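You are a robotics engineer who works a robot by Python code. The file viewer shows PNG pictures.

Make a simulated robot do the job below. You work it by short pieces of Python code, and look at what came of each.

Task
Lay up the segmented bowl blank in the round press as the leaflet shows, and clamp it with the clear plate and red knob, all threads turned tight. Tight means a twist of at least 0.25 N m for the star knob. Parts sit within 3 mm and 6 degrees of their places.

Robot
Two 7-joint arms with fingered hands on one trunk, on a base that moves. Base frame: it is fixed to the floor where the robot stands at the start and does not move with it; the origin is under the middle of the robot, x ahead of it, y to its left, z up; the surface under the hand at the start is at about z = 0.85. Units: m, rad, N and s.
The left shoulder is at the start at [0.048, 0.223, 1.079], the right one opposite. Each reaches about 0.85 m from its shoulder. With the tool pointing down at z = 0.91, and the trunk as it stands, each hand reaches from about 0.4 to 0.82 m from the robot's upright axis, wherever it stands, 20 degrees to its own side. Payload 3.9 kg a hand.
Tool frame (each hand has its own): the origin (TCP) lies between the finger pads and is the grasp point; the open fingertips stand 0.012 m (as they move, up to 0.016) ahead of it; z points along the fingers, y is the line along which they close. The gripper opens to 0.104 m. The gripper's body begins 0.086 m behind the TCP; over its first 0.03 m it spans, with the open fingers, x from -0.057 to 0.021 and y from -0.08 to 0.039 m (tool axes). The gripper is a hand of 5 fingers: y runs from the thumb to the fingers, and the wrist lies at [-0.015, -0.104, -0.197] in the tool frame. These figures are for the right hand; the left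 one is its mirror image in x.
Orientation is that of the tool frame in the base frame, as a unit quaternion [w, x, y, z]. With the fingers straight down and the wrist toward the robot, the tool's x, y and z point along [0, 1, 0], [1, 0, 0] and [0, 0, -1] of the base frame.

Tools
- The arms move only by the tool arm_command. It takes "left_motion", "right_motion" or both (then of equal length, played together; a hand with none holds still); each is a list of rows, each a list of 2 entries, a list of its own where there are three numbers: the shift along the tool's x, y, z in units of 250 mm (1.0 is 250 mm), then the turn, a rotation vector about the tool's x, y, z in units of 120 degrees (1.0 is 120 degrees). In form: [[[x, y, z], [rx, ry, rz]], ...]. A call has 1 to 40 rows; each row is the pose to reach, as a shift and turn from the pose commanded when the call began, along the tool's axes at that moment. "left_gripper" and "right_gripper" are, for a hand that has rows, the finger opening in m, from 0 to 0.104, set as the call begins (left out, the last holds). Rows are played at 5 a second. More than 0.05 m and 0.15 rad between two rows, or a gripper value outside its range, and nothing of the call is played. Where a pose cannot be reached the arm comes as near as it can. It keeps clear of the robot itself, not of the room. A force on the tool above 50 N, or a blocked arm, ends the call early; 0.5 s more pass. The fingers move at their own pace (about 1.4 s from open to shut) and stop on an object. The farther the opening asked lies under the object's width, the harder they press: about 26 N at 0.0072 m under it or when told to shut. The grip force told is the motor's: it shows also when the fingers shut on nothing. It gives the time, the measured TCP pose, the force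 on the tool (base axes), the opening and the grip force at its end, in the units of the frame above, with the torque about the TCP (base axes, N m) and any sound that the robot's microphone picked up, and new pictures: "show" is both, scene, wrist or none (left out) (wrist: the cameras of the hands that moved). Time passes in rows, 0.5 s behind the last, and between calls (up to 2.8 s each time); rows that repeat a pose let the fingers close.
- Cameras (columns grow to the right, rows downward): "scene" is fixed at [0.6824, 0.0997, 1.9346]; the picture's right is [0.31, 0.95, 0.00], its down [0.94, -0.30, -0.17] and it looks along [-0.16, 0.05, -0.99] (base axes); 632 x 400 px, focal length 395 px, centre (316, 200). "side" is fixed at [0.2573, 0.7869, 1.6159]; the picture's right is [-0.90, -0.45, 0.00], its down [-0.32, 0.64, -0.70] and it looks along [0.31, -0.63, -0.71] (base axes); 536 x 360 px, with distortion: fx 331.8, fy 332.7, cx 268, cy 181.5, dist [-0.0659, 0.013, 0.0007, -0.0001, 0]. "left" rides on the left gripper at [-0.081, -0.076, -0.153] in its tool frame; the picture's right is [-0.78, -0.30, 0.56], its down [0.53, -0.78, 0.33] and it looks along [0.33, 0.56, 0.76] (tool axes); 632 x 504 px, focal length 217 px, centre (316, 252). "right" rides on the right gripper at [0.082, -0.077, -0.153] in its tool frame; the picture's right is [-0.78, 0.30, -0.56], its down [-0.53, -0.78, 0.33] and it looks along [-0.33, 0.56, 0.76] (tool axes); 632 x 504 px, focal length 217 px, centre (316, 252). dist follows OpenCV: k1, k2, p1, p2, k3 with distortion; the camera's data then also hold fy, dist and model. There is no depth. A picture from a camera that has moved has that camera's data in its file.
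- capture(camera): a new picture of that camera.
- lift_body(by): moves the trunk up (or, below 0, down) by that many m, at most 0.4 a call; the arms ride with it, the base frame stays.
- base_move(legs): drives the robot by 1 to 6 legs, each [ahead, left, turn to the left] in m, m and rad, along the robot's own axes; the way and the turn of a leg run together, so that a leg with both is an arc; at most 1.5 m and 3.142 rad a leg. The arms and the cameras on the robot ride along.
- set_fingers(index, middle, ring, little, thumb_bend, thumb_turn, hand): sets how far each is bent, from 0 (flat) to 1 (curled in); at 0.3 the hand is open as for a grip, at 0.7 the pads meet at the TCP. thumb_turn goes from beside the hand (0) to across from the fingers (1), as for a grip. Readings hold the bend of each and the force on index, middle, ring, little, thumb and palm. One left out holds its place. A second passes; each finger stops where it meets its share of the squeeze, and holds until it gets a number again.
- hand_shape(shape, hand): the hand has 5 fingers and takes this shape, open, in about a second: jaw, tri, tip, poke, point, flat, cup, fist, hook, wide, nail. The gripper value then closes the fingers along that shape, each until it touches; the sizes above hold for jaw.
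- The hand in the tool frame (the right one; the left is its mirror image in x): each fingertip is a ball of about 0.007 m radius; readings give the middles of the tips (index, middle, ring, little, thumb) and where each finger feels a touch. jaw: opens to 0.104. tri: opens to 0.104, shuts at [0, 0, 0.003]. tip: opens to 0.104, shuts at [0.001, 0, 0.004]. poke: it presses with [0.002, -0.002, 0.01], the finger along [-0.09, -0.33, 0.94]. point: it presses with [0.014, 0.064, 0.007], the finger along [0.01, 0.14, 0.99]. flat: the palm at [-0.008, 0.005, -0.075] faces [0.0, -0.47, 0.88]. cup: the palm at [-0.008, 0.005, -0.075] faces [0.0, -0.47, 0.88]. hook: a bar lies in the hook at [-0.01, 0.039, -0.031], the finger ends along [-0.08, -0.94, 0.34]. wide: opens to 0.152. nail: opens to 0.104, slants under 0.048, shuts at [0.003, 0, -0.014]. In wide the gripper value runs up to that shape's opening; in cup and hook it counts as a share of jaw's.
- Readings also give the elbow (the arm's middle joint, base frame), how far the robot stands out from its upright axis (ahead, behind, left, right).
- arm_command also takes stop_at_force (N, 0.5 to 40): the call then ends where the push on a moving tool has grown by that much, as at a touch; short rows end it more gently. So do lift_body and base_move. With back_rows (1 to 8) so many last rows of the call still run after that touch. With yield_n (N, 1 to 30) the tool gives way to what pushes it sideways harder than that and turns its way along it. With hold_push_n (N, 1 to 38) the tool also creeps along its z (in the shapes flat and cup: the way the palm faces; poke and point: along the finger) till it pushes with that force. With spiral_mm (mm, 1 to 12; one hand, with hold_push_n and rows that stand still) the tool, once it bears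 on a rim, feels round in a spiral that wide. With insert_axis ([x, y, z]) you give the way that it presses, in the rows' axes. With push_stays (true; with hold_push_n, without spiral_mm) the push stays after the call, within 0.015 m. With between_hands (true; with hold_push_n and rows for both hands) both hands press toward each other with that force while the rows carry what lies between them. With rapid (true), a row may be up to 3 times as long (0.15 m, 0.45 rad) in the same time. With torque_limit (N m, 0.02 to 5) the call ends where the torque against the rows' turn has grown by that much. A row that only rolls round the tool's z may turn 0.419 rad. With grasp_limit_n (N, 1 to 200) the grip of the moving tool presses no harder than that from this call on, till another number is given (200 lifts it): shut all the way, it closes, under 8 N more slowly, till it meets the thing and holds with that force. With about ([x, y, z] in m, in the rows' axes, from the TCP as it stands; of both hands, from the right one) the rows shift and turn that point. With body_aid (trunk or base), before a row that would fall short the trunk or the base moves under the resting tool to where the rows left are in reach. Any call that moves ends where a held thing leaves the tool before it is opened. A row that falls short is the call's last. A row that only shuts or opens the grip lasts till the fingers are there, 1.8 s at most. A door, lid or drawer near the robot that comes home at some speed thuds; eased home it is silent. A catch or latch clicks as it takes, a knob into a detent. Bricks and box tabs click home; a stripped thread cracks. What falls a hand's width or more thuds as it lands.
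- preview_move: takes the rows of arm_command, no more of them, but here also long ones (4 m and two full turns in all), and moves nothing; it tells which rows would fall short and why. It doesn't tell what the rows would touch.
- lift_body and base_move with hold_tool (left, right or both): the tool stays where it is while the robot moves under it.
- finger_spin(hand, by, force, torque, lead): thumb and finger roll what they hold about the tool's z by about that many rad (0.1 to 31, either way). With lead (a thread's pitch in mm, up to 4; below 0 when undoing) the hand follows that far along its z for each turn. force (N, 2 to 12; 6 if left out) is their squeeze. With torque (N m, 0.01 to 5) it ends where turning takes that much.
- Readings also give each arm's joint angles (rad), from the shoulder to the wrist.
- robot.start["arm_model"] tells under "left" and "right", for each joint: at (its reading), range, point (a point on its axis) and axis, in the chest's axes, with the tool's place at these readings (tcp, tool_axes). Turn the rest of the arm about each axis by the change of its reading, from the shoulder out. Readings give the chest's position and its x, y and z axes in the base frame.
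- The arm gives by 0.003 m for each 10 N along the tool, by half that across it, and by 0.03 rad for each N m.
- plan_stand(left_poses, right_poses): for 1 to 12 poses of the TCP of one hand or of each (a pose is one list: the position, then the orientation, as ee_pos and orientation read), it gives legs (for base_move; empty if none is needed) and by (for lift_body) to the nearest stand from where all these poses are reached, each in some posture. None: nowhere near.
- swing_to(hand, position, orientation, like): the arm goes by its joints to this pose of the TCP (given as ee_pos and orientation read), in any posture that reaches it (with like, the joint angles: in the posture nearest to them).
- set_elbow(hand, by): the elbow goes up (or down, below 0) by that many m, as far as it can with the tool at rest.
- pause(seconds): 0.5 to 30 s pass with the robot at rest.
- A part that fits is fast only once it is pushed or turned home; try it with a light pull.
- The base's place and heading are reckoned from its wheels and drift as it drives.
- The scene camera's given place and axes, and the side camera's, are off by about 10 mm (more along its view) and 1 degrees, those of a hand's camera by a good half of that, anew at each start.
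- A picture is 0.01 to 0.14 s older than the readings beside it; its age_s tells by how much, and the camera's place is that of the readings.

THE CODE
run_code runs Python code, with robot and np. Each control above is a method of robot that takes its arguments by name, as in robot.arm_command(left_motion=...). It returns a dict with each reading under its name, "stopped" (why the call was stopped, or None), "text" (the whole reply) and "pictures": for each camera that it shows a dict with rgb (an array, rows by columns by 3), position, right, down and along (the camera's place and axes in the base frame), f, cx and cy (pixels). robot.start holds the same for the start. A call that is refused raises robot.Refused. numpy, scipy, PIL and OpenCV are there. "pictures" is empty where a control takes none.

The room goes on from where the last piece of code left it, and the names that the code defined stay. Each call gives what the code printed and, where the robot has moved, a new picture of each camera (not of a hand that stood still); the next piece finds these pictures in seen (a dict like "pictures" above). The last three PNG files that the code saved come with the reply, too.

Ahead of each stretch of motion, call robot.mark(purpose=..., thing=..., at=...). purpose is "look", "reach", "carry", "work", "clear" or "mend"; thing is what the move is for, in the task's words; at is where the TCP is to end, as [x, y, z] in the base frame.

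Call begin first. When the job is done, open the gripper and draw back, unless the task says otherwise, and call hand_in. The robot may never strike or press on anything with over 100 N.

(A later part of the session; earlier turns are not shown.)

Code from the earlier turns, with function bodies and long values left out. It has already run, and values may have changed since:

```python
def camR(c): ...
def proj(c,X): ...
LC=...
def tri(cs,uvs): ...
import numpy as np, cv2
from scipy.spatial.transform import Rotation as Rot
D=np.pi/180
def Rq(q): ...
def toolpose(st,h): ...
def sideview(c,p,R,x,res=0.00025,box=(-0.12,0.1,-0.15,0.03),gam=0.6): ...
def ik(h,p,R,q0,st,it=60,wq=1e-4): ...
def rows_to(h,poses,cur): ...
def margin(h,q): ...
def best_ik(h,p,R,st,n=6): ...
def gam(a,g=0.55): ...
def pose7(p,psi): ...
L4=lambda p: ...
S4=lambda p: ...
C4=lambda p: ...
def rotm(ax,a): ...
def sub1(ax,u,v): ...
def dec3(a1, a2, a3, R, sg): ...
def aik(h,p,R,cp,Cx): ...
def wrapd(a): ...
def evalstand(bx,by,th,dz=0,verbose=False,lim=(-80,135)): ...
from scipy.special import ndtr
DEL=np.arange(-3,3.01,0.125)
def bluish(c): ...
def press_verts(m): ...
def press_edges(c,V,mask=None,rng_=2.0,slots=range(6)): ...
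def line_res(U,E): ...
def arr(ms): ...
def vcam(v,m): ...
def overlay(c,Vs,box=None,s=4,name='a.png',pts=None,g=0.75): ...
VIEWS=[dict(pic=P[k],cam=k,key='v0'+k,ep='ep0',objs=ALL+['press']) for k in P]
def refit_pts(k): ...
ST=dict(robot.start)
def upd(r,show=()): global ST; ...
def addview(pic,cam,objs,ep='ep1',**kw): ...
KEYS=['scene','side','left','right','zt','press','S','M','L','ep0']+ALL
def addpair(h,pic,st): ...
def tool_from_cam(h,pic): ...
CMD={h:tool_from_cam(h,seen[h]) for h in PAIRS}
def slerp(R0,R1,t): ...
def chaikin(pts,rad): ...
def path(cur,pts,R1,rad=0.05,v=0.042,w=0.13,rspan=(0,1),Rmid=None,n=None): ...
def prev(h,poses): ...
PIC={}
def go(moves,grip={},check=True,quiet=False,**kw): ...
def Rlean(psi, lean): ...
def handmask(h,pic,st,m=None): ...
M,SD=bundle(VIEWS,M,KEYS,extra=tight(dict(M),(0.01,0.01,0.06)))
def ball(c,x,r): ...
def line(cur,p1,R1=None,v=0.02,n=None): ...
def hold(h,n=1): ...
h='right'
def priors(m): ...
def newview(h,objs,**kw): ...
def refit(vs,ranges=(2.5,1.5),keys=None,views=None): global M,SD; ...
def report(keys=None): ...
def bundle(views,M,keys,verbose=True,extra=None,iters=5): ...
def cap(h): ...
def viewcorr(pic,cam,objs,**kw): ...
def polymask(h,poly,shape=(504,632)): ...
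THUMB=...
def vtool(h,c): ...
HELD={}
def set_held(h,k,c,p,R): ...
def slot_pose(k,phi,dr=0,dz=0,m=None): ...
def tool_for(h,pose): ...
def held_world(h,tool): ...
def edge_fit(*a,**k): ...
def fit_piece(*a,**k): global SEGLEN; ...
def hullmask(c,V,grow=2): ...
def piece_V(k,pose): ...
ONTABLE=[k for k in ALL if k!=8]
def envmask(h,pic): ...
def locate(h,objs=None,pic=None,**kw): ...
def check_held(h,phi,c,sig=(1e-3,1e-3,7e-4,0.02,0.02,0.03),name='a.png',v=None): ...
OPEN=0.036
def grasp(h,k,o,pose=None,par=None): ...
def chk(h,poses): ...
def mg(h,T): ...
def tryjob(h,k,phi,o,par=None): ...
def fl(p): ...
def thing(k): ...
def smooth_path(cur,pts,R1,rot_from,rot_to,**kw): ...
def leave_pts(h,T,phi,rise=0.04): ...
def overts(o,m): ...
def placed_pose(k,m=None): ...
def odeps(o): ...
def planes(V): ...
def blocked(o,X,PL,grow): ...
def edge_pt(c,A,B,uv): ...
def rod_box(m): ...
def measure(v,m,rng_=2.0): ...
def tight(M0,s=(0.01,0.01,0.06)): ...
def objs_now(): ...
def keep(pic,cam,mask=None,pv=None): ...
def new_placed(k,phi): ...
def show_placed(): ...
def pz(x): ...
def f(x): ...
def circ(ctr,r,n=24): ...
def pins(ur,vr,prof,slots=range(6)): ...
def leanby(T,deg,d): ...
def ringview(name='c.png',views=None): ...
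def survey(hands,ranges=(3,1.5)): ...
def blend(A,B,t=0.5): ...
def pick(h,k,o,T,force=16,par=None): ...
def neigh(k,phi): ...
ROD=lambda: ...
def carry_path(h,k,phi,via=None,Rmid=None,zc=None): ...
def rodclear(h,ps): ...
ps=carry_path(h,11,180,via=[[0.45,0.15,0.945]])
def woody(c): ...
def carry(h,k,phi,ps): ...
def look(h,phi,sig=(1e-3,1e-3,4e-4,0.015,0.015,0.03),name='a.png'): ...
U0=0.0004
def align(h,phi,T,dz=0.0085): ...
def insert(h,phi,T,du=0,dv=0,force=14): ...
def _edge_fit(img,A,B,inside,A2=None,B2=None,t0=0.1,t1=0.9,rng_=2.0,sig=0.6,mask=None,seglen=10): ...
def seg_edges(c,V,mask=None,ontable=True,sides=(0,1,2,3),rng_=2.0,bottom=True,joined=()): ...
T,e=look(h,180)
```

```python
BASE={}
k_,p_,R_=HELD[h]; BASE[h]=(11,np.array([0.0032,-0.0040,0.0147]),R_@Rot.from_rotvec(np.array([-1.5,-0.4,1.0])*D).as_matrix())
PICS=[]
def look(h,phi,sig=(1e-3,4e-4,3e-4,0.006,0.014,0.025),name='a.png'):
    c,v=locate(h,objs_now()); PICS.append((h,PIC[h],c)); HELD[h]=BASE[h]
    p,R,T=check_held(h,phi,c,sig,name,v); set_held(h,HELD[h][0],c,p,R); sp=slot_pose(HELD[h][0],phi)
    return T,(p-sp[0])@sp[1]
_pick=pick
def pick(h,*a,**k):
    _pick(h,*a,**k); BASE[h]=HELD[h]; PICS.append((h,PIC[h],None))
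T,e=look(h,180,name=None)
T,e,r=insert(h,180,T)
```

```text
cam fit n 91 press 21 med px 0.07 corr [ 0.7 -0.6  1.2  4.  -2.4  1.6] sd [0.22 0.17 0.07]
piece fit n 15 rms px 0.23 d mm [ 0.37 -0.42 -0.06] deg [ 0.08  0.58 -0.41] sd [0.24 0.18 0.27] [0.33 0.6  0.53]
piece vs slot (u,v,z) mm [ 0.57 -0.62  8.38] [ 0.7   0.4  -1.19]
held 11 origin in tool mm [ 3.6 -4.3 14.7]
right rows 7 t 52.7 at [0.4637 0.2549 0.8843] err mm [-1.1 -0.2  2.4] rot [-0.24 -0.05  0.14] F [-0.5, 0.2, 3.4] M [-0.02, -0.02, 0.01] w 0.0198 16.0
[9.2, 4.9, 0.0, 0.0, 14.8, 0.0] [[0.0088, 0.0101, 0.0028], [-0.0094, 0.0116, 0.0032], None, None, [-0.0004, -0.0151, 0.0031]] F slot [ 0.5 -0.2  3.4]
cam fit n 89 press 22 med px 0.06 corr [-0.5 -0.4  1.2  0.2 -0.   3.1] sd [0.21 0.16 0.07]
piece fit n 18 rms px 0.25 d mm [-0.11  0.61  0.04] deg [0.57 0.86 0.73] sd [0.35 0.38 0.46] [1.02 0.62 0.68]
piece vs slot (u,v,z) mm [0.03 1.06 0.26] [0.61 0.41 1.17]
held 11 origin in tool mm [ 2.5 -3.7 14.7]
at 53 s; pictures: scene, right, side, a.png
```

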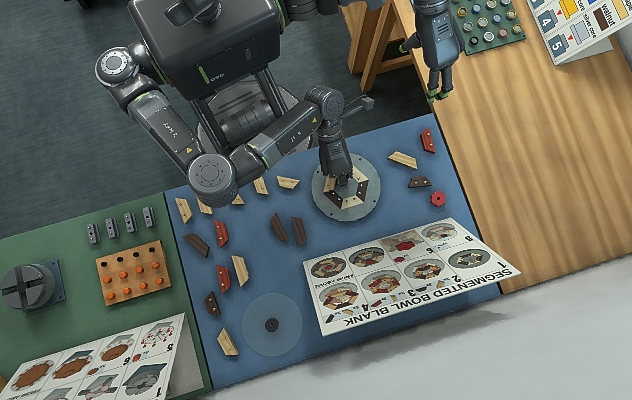

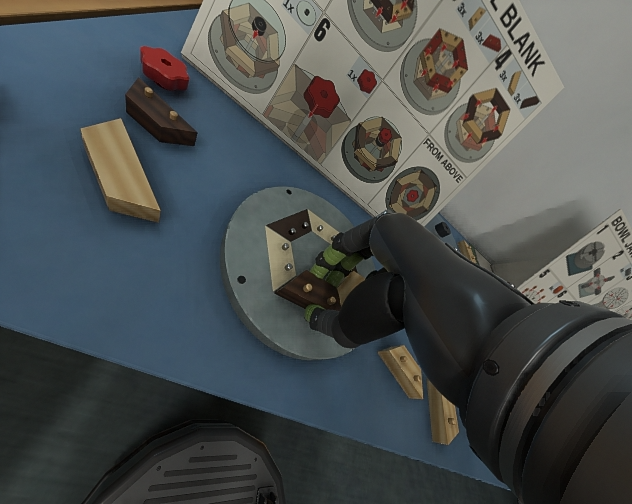

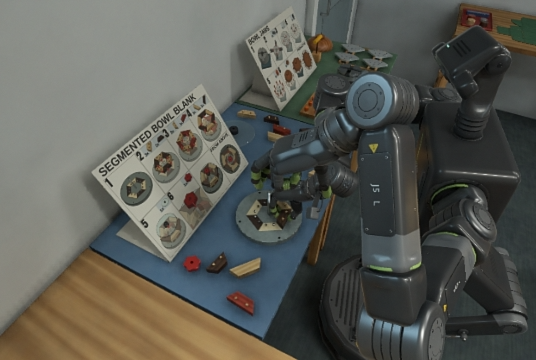

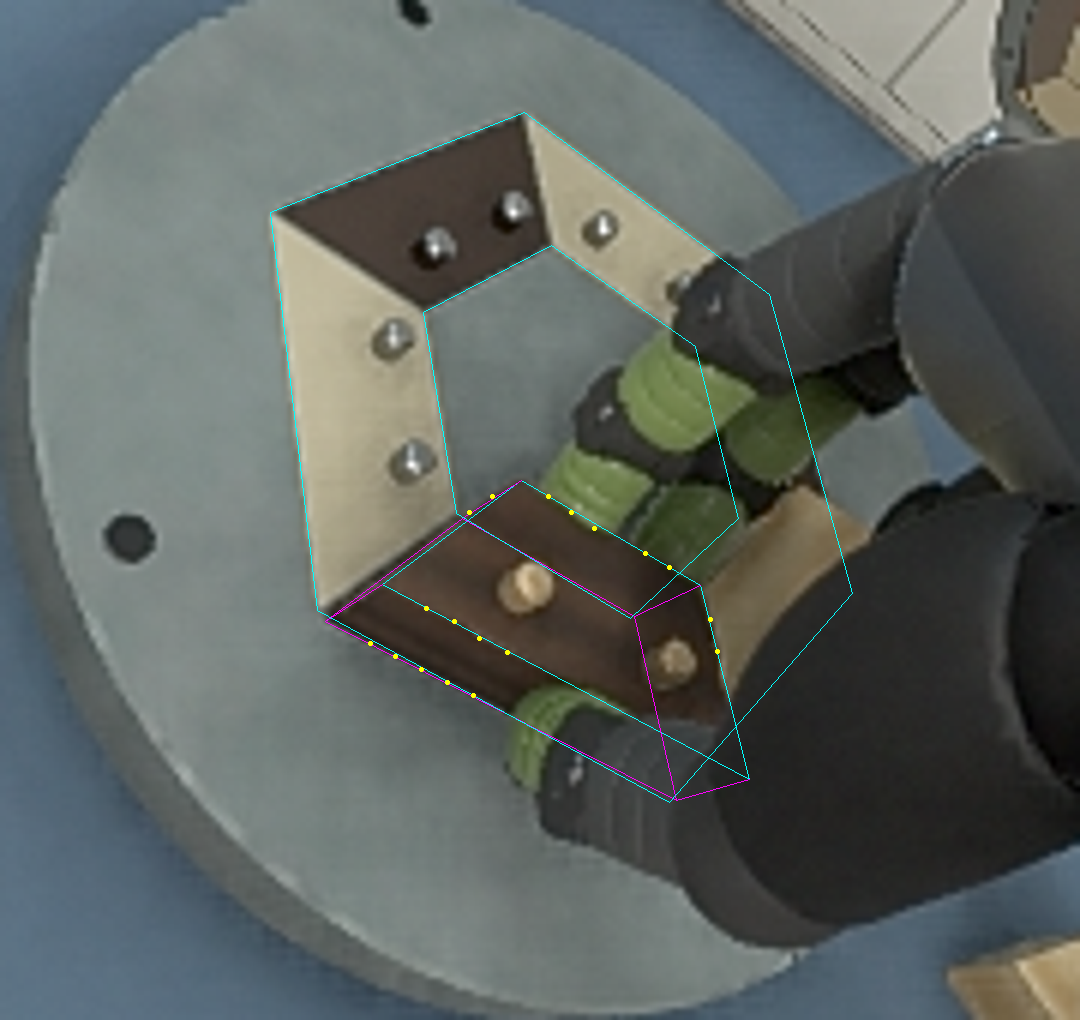

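```python
REL={}
def release(h,phi,T,w=0.034):
    k,p,R=HELD[h]; mid=p+R@[0,0,0.012]; REL[h]=dict(k=k,phi=phi,dy=mid[1]+0.0008,o=int(R[1,0]<0))
    robot.mark(purpose='clear',thing=thing(k),at=fl(T[0]+[0,0,0.05]))
    c0=CMD[h]; up_=np.clip(T[0][2]-c0[0][2]-0.0005,0,0.002)
    r=go({h:[c0,(c0[0]+[0,0,up_],c0[1])]},{h:w},quiet=True); HELD[h]=None; new_placed(k,phi)
    print('open',r[h+'_grip_width'],r[h+'_finger forces'],r.get(h+'_touch'),'F',r[h+'_ft_force'])
    c,v=locate(h,[o for o in objs_now() if o!='p%d'%k]); T=vtool(h,c)
    p,R,x,E,V=fit_piece(h,c,k,*slot_pose(k,phi,0,0.0003),[1e-3,1e-3,7e-4,0.03,0.03,0.03],polymask(h,THUMB),ranges=(2.5,1.5,1.0))
    print('tips in piece',((np.array(r[h+'_fingertips'])[[0,1,4]]@T[1].T+T[0]-p)@R*1e3).round(1).tolist(),'dy',round(REL[h]['dy']*1e3,1))
    return T
T=release(h,180,T)
```

```text
open 0.0342 [5.3, 1.0, 0.0, 0.0, 2.1, 0.0] [[0.0066, 0.0442, -0.0345], [0.0002, 0.0467, -0.0349], None, None, [0.0037, -0.031, 0.0122]] F [-2.9, 2.6, 0.0]
cam fit n 93 press 26 med px 0.07 corr [ 0.7 -0.2  0.5  2.  -0.1  1.3] sd [0.21 0.16 0.06]
piece fit n 18 rms px 0.32 d mm [ 0.41 -0.02  0.55] deg [ 3.52  0.77 -1.24] sd [0.39 0.34 0.52] [0.67 0.7  0.71]
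tips in piece [[-25.0, -6.4, 11.8], [-25.5, 11.1, 11.5], [25.6, 3.7, 8.6]] dy -1.7
at 54 s; pictures: scene, right, side
```

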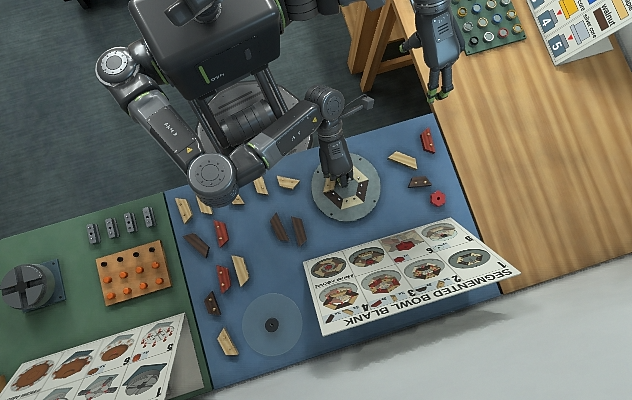

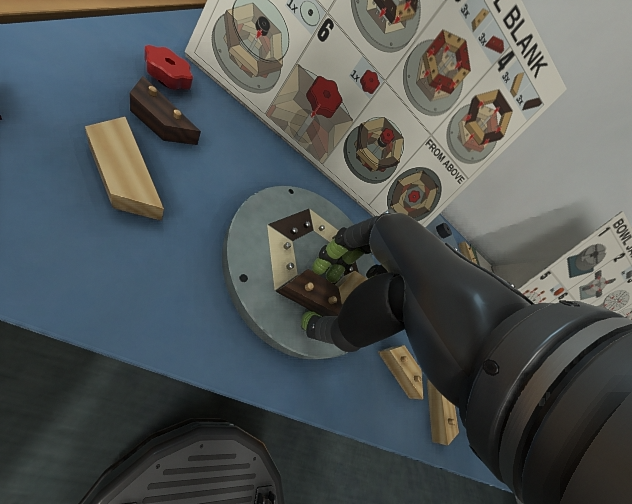

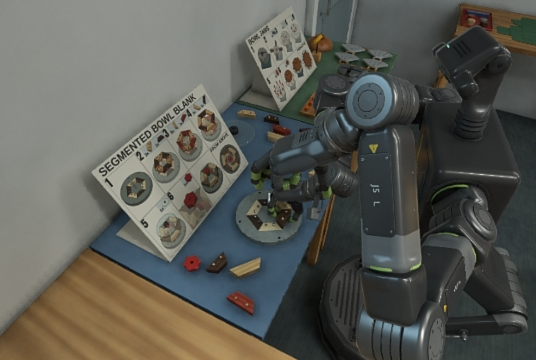

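```python
def leave_rows(h,lean=0):
    d=REL[h]; c0=CMD[h]; out=np.array([np.cos(d['phi']*D),np.sin(d['phi']*D),0]); sh=c0[1][:,1]*np.clip(d['dy'],-0.0015,0.0015); sh[2]=0
    sg=1 if d['o'] else -1
    ps=[leanby(c0,sg*lean*0.5,sh+[0,0,0.003]),leanby(c0,sg*lean,sh+out*0.0005*(lean>0)+[0,0,0.010])]
    return ps,[c0[0]+out*0.004+[0,0,0.05],c0[0]+out*0.05+[0,0,0.07]]
def reach_path(h,k,o,lean=0,via=None,par=None,Rmid=None):
    g=grasp(h,k,o,par=par); ps,pts=leave_rows(h,lean)
    ps+=smooth_path(ps[-1],pts+[np.array(x) for x in (via or [])]+[g[0]+[0,0,0.08],g[0]+[0,0,0.034]],g[1],0.06,0.02,rad=0.03,Rmid=Rmid)
    return ps+[(g[0]+[0,0,0.029],g[1])],g
def reach(h,k,o,ps,g,others={},hands=('right','left')):
    robot.mark(purpose='reach',thing=thing(k),at=fl(g[0]))
    r=go({h:ps,**others},{h:OPEN})
    vs=survey([h]+[x for x in hands if x!=h]); T=vtool(h,vcam(vs[0],M))
    g=grasp(h,k,o); print('to go',((g[0]-T[0])*1e3).round(1),(Rot.from_matrix(g[1]@T[1].T).as_rotvec()/D).round(2)); return T
ps,g=reach_path(h,3,0,lean=4); print(rodclear(h,ps))
T=reach(h,3,0,ps,g)
```

```text
[2, 4, 5, 17, 51, 62, 70, 79, 91, 103, 117, 131, 146, 160, 176, 193, 212, 234, 257, 261, 260, 260]
right rows 22 t 59.4 at [ 0.4384 -0.0397  0.8976] err mm [-0.4 -0.6  2.3] rot [-0.08 -0.41  0.01] F [0.2, 0.0, -0.3] M [-0.01, 0.0, -0.03] w 0.036 0.2
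n 2330 median px 0.078 rms 0.178
placed #8 at 240: u 0.0 v -0.1 z 0.4 mm yaw 1.5 deg sd [0.1 0.2 0.2]
placed #11 at 180: u -0.0 v 0.7 z 0.2 mm yaw 1.1 deg sd [0.2 0.3 0.3]
to go [ -0.6   1.7 -30.3] [ 0.07  0.36 -0.03]
at 59 s; pictures: scene, right, side, c.png
```

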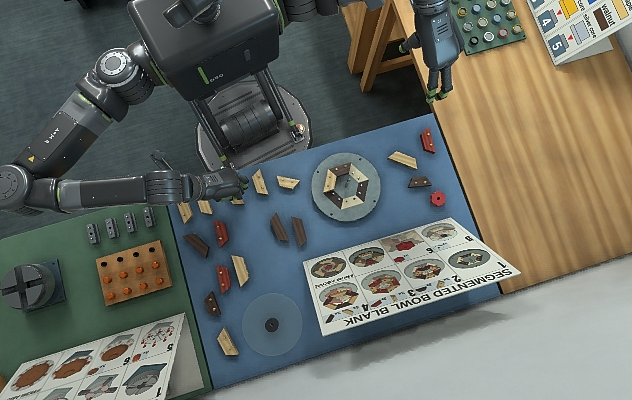

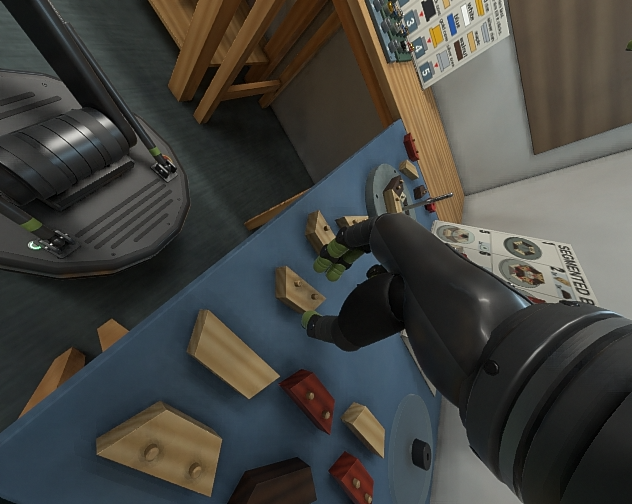

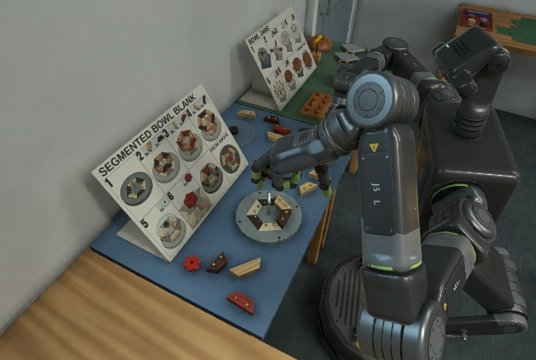

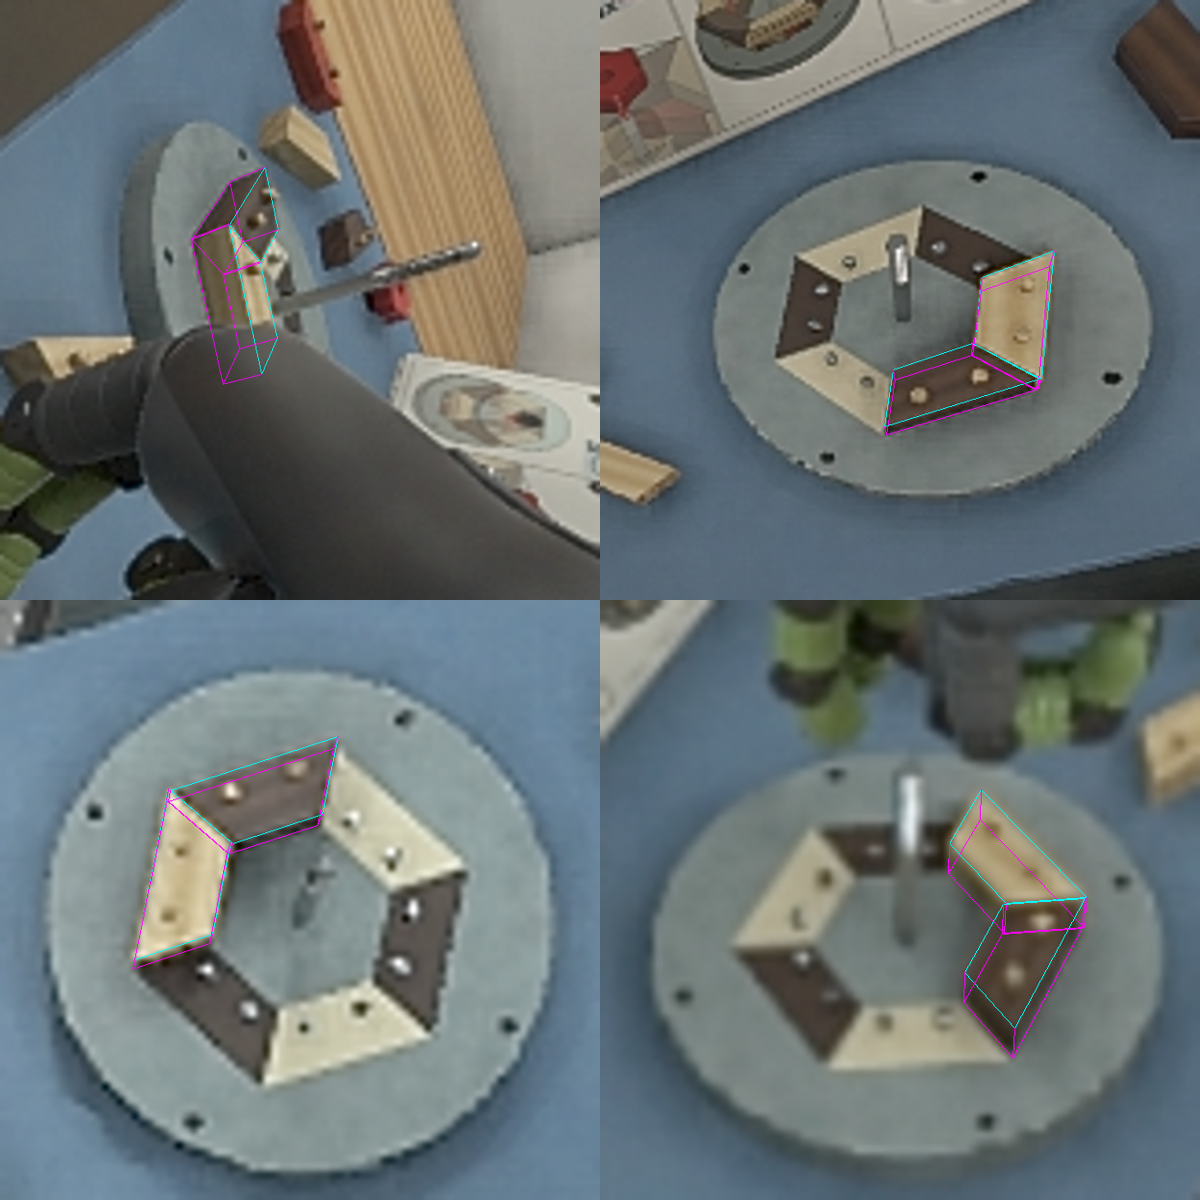

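```python
pick(h,3,0,T)
ps=carry_path(h,3,0,via=[[0.57,0.16,0.95]]); print(rodclear(h,ps),prev(h,ps))
print('final clearance',rodclear(h,[tool_for(h,slot_pose(3,0,0,z)) for z in (0.015,0.008,0)]))
```

```text
right rows 6 t 61.4 at [ 0.4384 -0.0393  0.8678] err mm [ 0.2 -0.6  1.5] rot [-0.07 -0.29  0.44] F [0.8, 0.4, -0.1] M [0.02, -0.01, 0.03] w 0.036 0.1
cam fit n 132 press 2 med px 0.08 corr [-1.   0.2  0.8  0.4 -1.3 -0.2] sd [0.11 0.07 0.08]
grasp error mm (tool) [ 0.3 -0.7  0. ]
  >> left_mean force: [-0.03, 0.06, 0.09]
  >> right_mean force: [0.13, 0.04, 0.28]
w 0.0195 [6.7, 7.4, 0.0, 0.0, 14.2, 0.0] [[0.0093, 0.0119, 0.0037], [-0.009, 0.011, 0.0039], None, None, [0.0005, -0.0145, 0.0031]] F [0.13, 0.04, 0.28]
cam fit n 121 press 0 med px 0.08 corr [-1.1 -0.2  1.1 -0.4 -0.7  0. ] sd [0.11 0.07 0.09]
piece fit n 22 rms px 0.15 d mm [-0.61 -0.22  0.  ] deg [ 0.08  0.37 -0.25] sd [0.17 0.27 0.2 ] [0.42 0.7  0.48]
held 3 origin in tool mm [-1.3 -1.4 17. ]
[259, 259, 234, 207, 184, 164, 145, 128, 114, 104, 96, 88, 79, 61, 45, 36, 18, 11, 11, 10, 10] every row is in reach
final clearance [7, 7, 7]
at 63 s; pictures: scene, right, side, b.png
```

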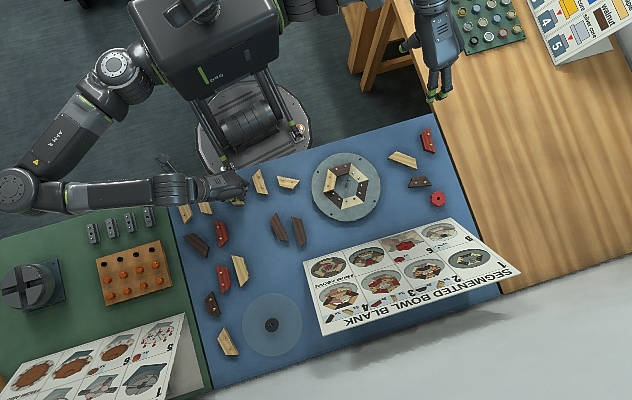

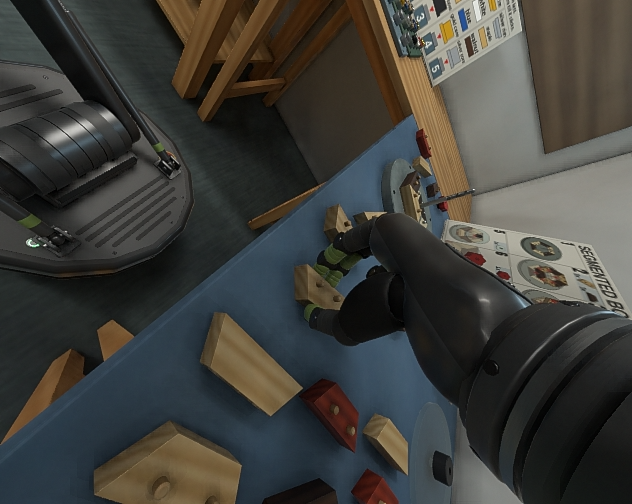

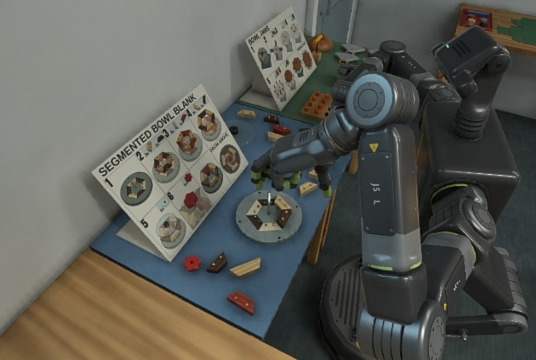

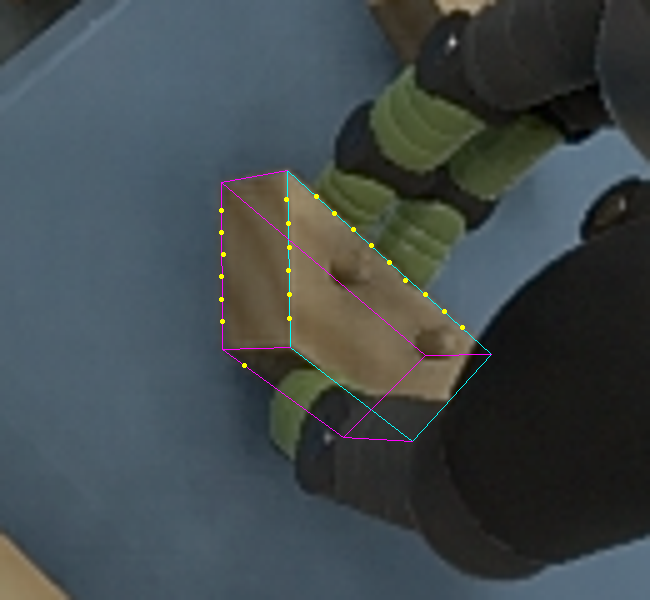

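```python
T,e=carry(h,3,0,ps); print(ST['right_finger forces'],ST['right_joint angles'])
if np.abs(e[:2]).max()<0.007 and np.linalg.norm(ST['right_ft_force'])<2.5: T,e,r=align(h,0,T)
```

```text
right rows 21 t 67.1 at [0.5538 0.2646 0.8976] err mm [-1.4  0.3 -1.5] rot [0.14 0.33 0.3 ] F [-0.3, -0.5, 0.7] M [0.04, -0.01, -0.02] w 0.0186 15.5
cam fit n 154 press 27 med px 0.12 corr [ 0.7 -1.9  0.5  0.8  3.1  1.2] sd [0.08 0.11 0.06]
piece fit n 13 rms px 0.31 d mm [-0.05  0.01 -0.03] deg [-0.06 -0.18 -1.5 ] sd [0.24 0.27 0.27] [0.33 0.74 0.51]
piece vs slot (u,v,z) mm [ 3.86  0.46 14.35] [-0.01 -0.03 -1.24]
held 3 origin in tool mm [-1.3 -1.4 17.1]
[7.5, 8.3, 0.1, 0.0, 15.8, 0.0] [1.841, -0.265, -1.669, 1.117, 1.124, -1.707, 1.443]
right rows 4 t 68.3 at [0.5503 0.2643 0.8926] err mm [-2.2 -0.1 -0.1] rot [-0.13  0.14 -0.23] F [1.0, 0.2, -0.1] M [0.01, 0.0, 0.01] w 0.0186 16.2
[7.5, 8.3, 0.0, 0.0, 15.8, 0.0] [[0.0085, 0.0118, 0.004], [-0.0091, 0.0115, 0.0043], None, None, [-0.0007, -0.0138, 0.0028]]
cam fit n 149 press 25 med px 0.13 corr [ 0.7 -2.1  1.7  1.4  0.3  2.2] sd [0.09 0.11 0.05]
piece fit n 14 rms px 0.27 d mm [ 0.   -0.06  0.02] deg [ 0.03  0.22 -1.01] sd [0.26 0.26 0.27] [0.32 0.72 0.61]
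piece vs slot (u,v,z) mm [1.22 0.06 8.17] [0.05 0.41 0.23]
held 3 origin in tool mm [-1.4 -1.4 17. ]
at 68 s; pictures: scene, right, side, a.png
```

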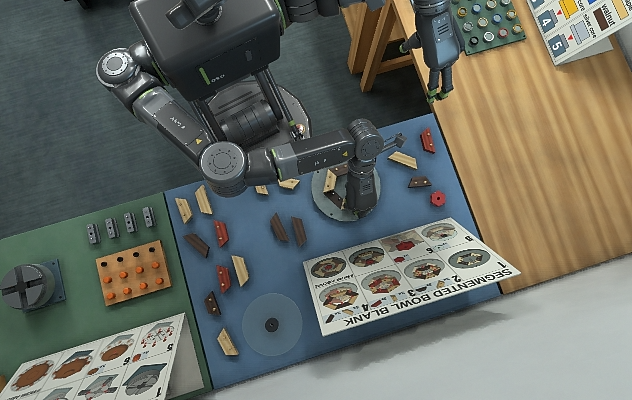

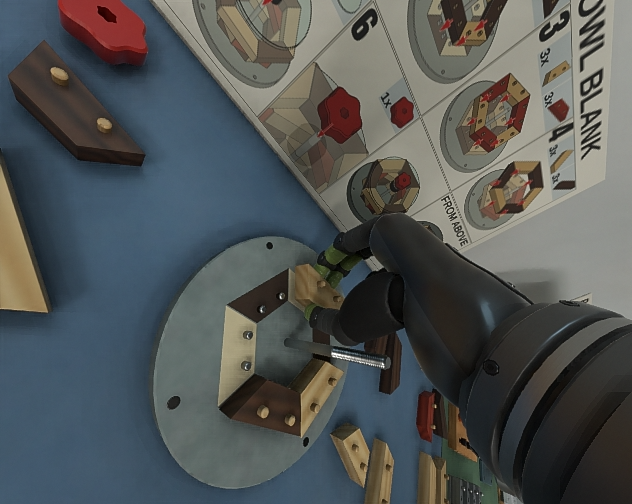

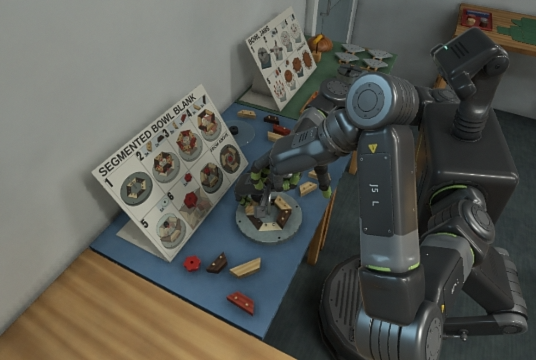

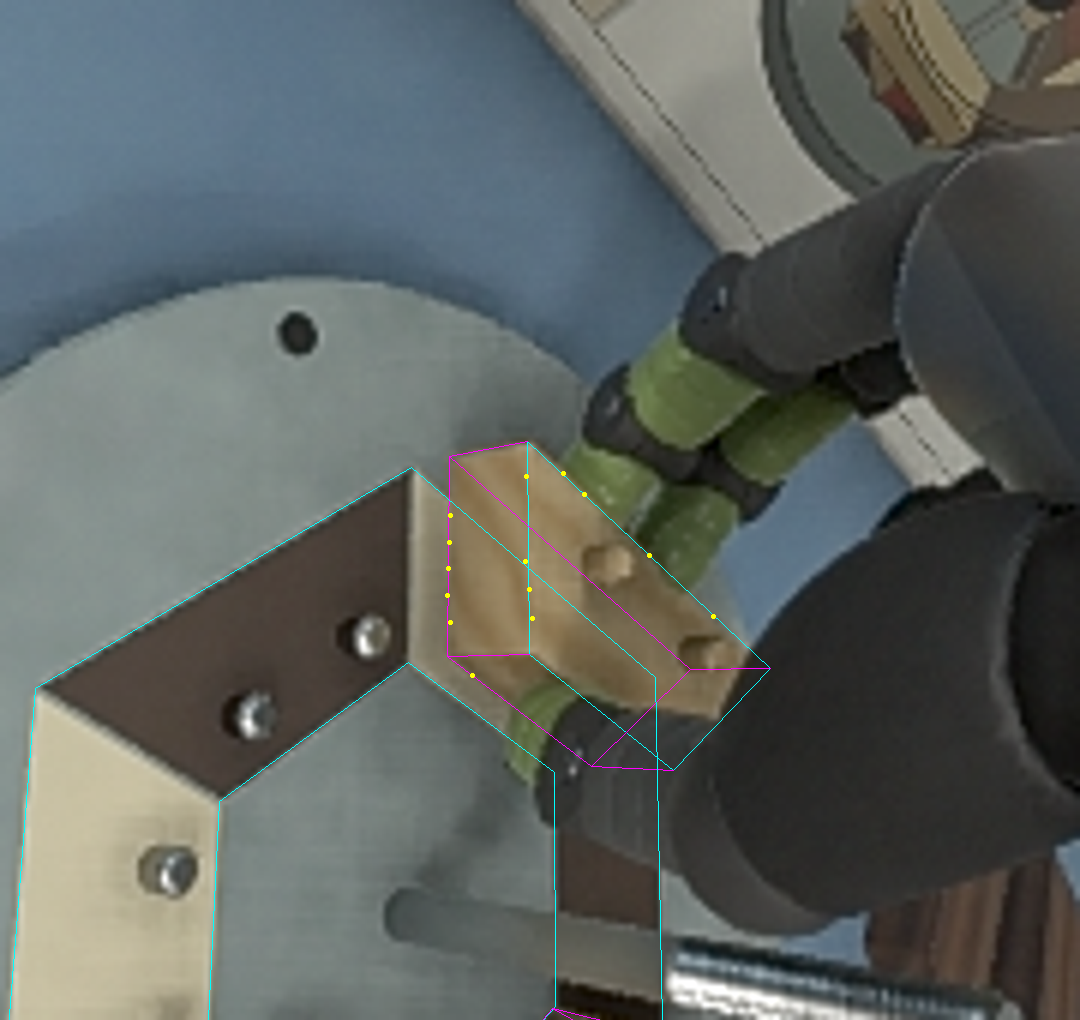

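```python
v=keep(PIC[h],h,envmask(h,PIC[h])); refit([v],(3,1.5)); show_placed(); print(M['press'],M['right'])
T,e=look(h,0,name=None)
T,e,r=insert(h,0,T)
if abs(e[2])<0.0012: T=release(h,0,T)
```

```text
n 2486 median px 0.08 rms 0.186
placed #8 at 240: u 0.0 v 0.0 z 0.3 mm yaw 1.4 deg sd [0.1 0.1 0.1]
placed #11 at 180: u -0.3 v 0.5 z 0.2 mm yaw 1.6 deg sd [0.1 0.2 0.2]
[0.5055 0.2592 0.     0.0177 0.0657 0.0358 0.096 ] [-0.0025 -0.0022 -0.009  -0.0066 -0.0106  0.0046]
cam fit n 154 press 25 med px 0.09 corr [ 0.3 -1.2  0.8  1.2  0.   1.5] sd [0.08 0.1  0.05]
piece fit n 13 rms px 0.25 d mm [ 0.46  0.3  -0.1 ] deg [-0.09  0.09 -0.92] sd [0.26 0.26 0.27] [0.32 0.73 0.62]
piece vs slot (u,v,z) mm [1.22 0.07 8.22] [-0.08  0.32  0.23]
held 3 origin in tool mm [-1.  -0.9 17.1]
right rows 7 t 70.0 at [0.5519 0.2636 0.8848] err mm [ 0.8 -0.9  1.8] rot [-0.33 -0.07  0.22] F [-0.3, -1.7, 2.2] M [-0.02, -0.02, -0.03] w 0.0186 16.5
[7.6, 8.5, 0.0, 0.1, 16.8, 0.0] [[0.0081, 0.0125, 0.0038], [-0.0089, 0.0112, 0.0043], None, None, [0.0002, -0.014, 0.0029]] F slot [-0.3 -1.7  2.2]
cam fit n 141 press 22 med px 0.08 corr [-1.1  0.5 -0.6  1.3  0.7  0. ] sd [0.08 0.12 0.05]
piece fit n 18 rms px 0.31 d mm [ 0.24  1.53 -0.08] deg [ 1.59  0.6  -0.36] sd [0.39 0.42 0.53] [0.74 0.88 0.71]
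piece vs slot (u,v,z) mm [0.02 1.16 0.27] [1.34 0.39 0.82]
held 3 origin in tool mm [ 0.4 -1.2 16.7]
open 0.0345 [0.1, 0.1, 0.0, 0.0, 0.0, 0.1] None F [-0.1, 0.8, 0.7]
cam fit n 147 press 25 med px 0.09 corr [-0.2  0.7  0.7  0.8  0.1  2.6] sd [0.08 0.12 0.05]
piece fit n 22 rms px 0.15 d mm [ 0.07  0.95 -0.03] deg [1.58 0.43 1.28] sd [0.41 0.43 0.59] [0.84 1.01 0.74]
tips in piece [[27.8, 11.2, 9.2], [25.9, -5.4, 14.0], [-23.1, 3.0, 13.1]] dy -0.7
at 72 s; pictures: scene, right, side, a.png
```

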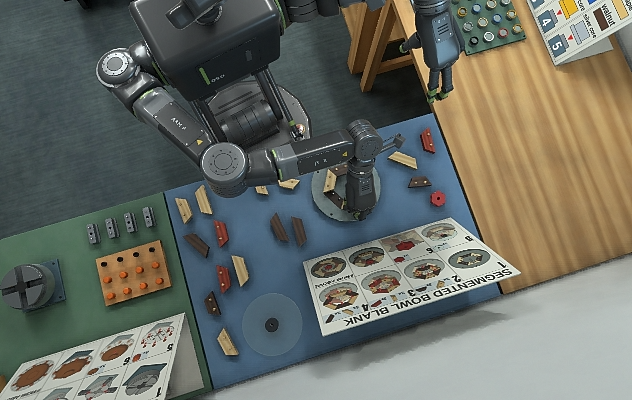

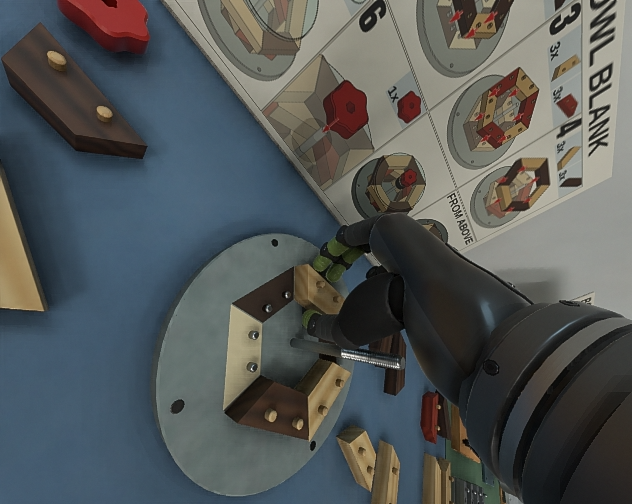

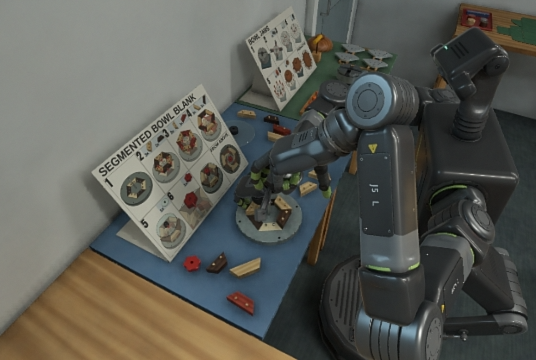

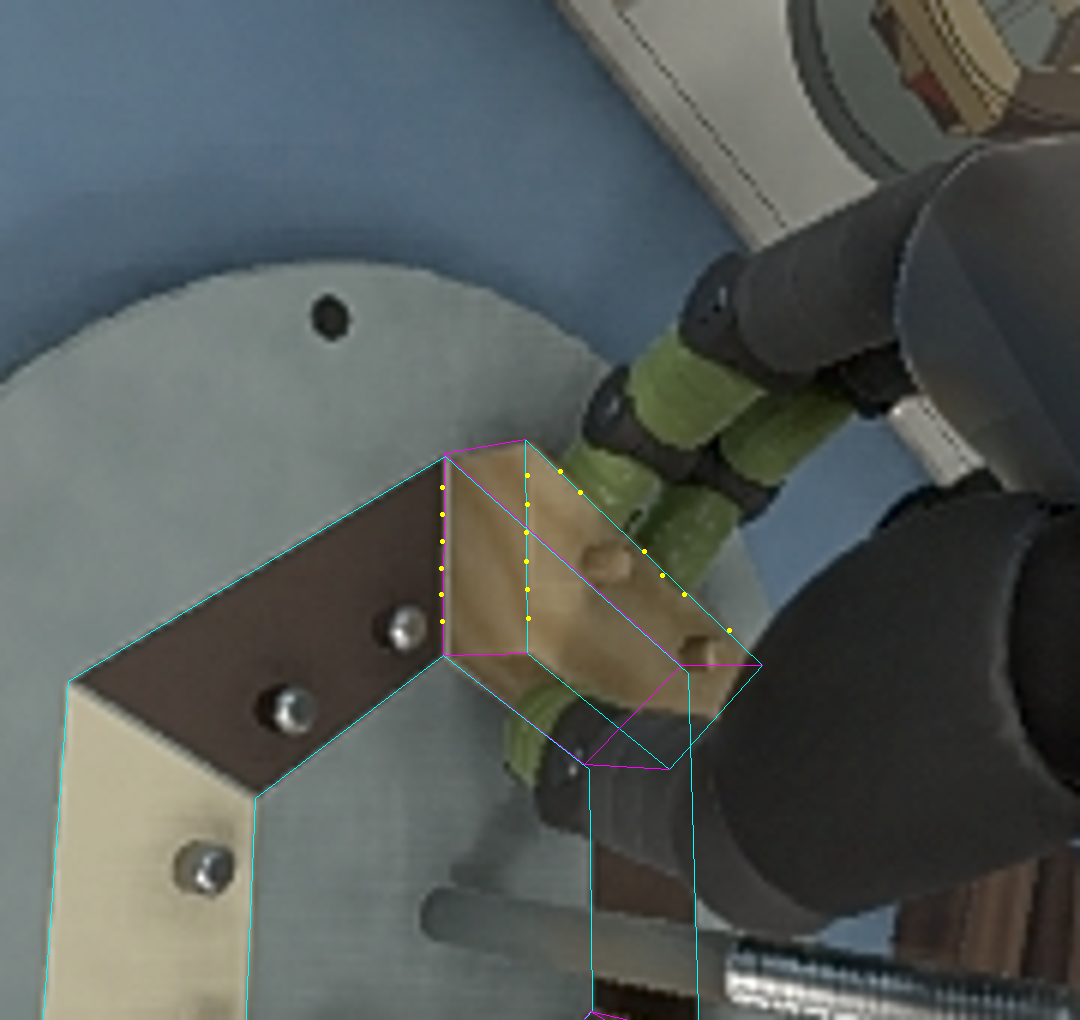

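```python
C0={w['cam']:vcam(w,M) for w in VIEWS[:4]}
L1=np.array([tri([C0[k] for k in LC],[LC[k][i] for k in LC]) for i in range(4)])
TL2=tri([C0['right'],C0['side']],[(402,160),(245,41)]); BL2=tri([C0['right'],C0['side'],C0['scene']],[(316,255),(281,111),(185,313)])
print(L1,TL2,BL2)
L2=np.array([TL2,TL2+[0,-0.42,0],BL2+[0,-0.42,0],BL2])
def rect_dist(Q,X):
    o=Q[3]; a=Q[2]-o; b=Q[0]-o; s=np.clip((X-o)@a/(a@a),0,1); t=np.clip((X-o)@b/(b@b),0,1)
    return np.linalg.norm(X-(o+s[:,None]*a+t[:,None]*b),axis=1)
def roomclear(h,ps):
    s=1 if h=='right' else -1
    B=[((0,.025,.004),.012),((0,-.025,.003),.01),((0,.04,-.035),.018),((s*.005,.025,-.07),.02),((-s*.04,.018,-.065),.02),((-s*.04,.008,-.035),.012),((s*.008,-.035,-.075),.02),((-s*.015,-.02,-.1),.042),((-s*.015,-.06,-.14),.042),((-s*.015,-.104,-.197),.06),((s*.082,-.077,-.16),.025),((s*.04,0,.008),.012),((-s*.04,0,.008),.012)]
    X=np.array([b[0] for b in B]); rr_=np.array([b[1] for b in B]); out=[]
    for p,R in ps:
        W_=X@R.T+p; out.append([(rect_dist(L1,W_)-rr_).min(),(rect_dist(L2,W_)-rr_).min(),(0.912-W_[:,0]-rr_).min()])
    return (np.min(out,0)*1e3).round(0)
ps,g=reach_path(h,14,0,via=[[0.60,0.1,0.96]]); print(rodclear(h,ps),roomclear(h,ps+[g]),prev(h,ps+[g]))
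```

```text
[[0.8193 0.5059 1.1145]
 [0.8164 0.0867 1.1139]
 [0.6654 0.0879 0.8555]
 [0.6671 0.5074 0.8575]] [ 0.8515 -0.2435  1.1116] [ 0.698  -0.2452  0.8499]
[6, 6, 7, 15, 48, 65, 88, 114, 134, 162, 191, 216, 242, 270, 301, 335, 374, 411, 416, 415, 415] [ 66.  43. 164.] every row is in reach
at 72 s; pictures: scene, side
```

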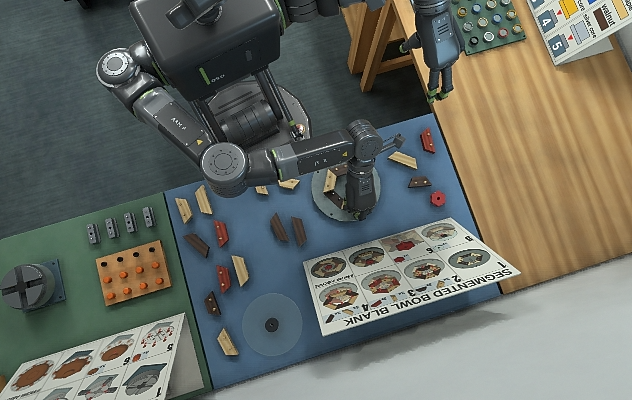

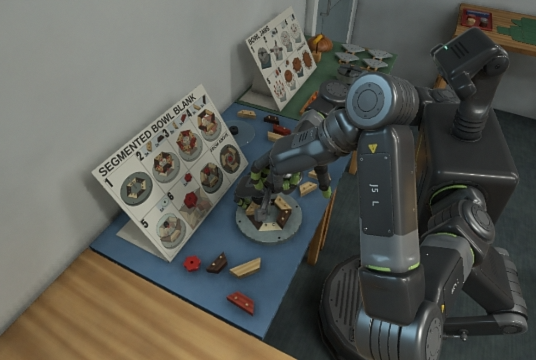

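```python
def tiproom(h,k,o,par=None):
    s=1 if h=='right' else -1; p,R=grasp(h,k,o,par=par)
    B=[((s*.008,.0245,.004),.0078),((-s*.009,.0245,.004),.0078),((0,-.0255,.003),.008),((0,-.028,.006),.007),((s*.009,.033,-.009),.0078),((-s*.009,.034,-.010),.0078),((0,-.031,-.01),.0085)]
    best=(9,None)
    for j in ONTABLE:
        if j==k: continue
        V=overts(j,M); N,b=planes(V)
        for x,rr_ in B:
            W_=R@np.array(x)+p; d2=-cv2.pointPolygonTest((V[:4,:2]*1e3).astype(np.float32),tuple(float(t) for t in W_[:2]*1e3),True)/1e3
            d=np.hypot(max(d2,0),max(W_[2]-V[0,2],0))-rr_
            if d<best[0]: best=(d,j)
    return round(best[0]*1e3,1),best[1]
for j in [('right',14,0),('left',5,1),('left',17,0),('left',4,1),('left',7,0),('left',18,1),('right',13,1),('right',1,1),('right',12,1),('right',6,1),('right',2,0),('left',10,0),('left',9,1)]: print(j,tiproom(*j))
T=reach(h,14,0,ps,g)
```

```text
('right', 14, 0) (np.float64(-3.7), 13)
('left', 5, 1) (np.float64(32.2), 4)
('left', 17, 0) (np.float64(0.3), 16)
('left', 4, 1) (np.float64(11.9), 5)
('left', 7, 0) (np.float64(12.5), 6)
('left', 18, 1) (np.float64(26.0), 16)
('right', 13, 1) (np.float64(-0.6), 12)
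('right', 1, 1) (np.float64(1.8), 2)
('right', 12, 1) (np.float64(-1.0), 13)
('right', 6, 1) (np.float64(13.4), 7)
('right', 2, 0) (np.float64(3.4), 1)
('left', 10, 0) (np.float64(-1.9), 9)
('left', 9, 1) (np.float64(3.5), 10)
right rows 21 t 77.2 at [ 0.6972 -0.1685  0.8965] err mm [ 2.1 -0.5  1.1] rot [-0.21 -0.1   0.17] F [-0.3, 1.1, -0.5] M [-0.02, 0.05, 0.0] w 0.0363 0.1
n 2767 median px 0.082 rms 0.184
placed #8 at 240: u -0.0 v 0.0 z 0.3 mm yaw 1.5 deg sd [0.1 0.1 0.1]
placed #11 at 180: u -0.3 v 0.6 z 0.1 mm yaw 1.6 deg sd [0.1 0.1 0.2]
placed #3 at 0: u -0.0 v -0.2 z 0.3 mm yaw 0.9 deg sd [0.2 0.4 0.3]
to go [ -1.8   0.1 -30.2] [ 0.2   0.   -0.24]
at 77 s; pictures: scene, right, side, c.png
```

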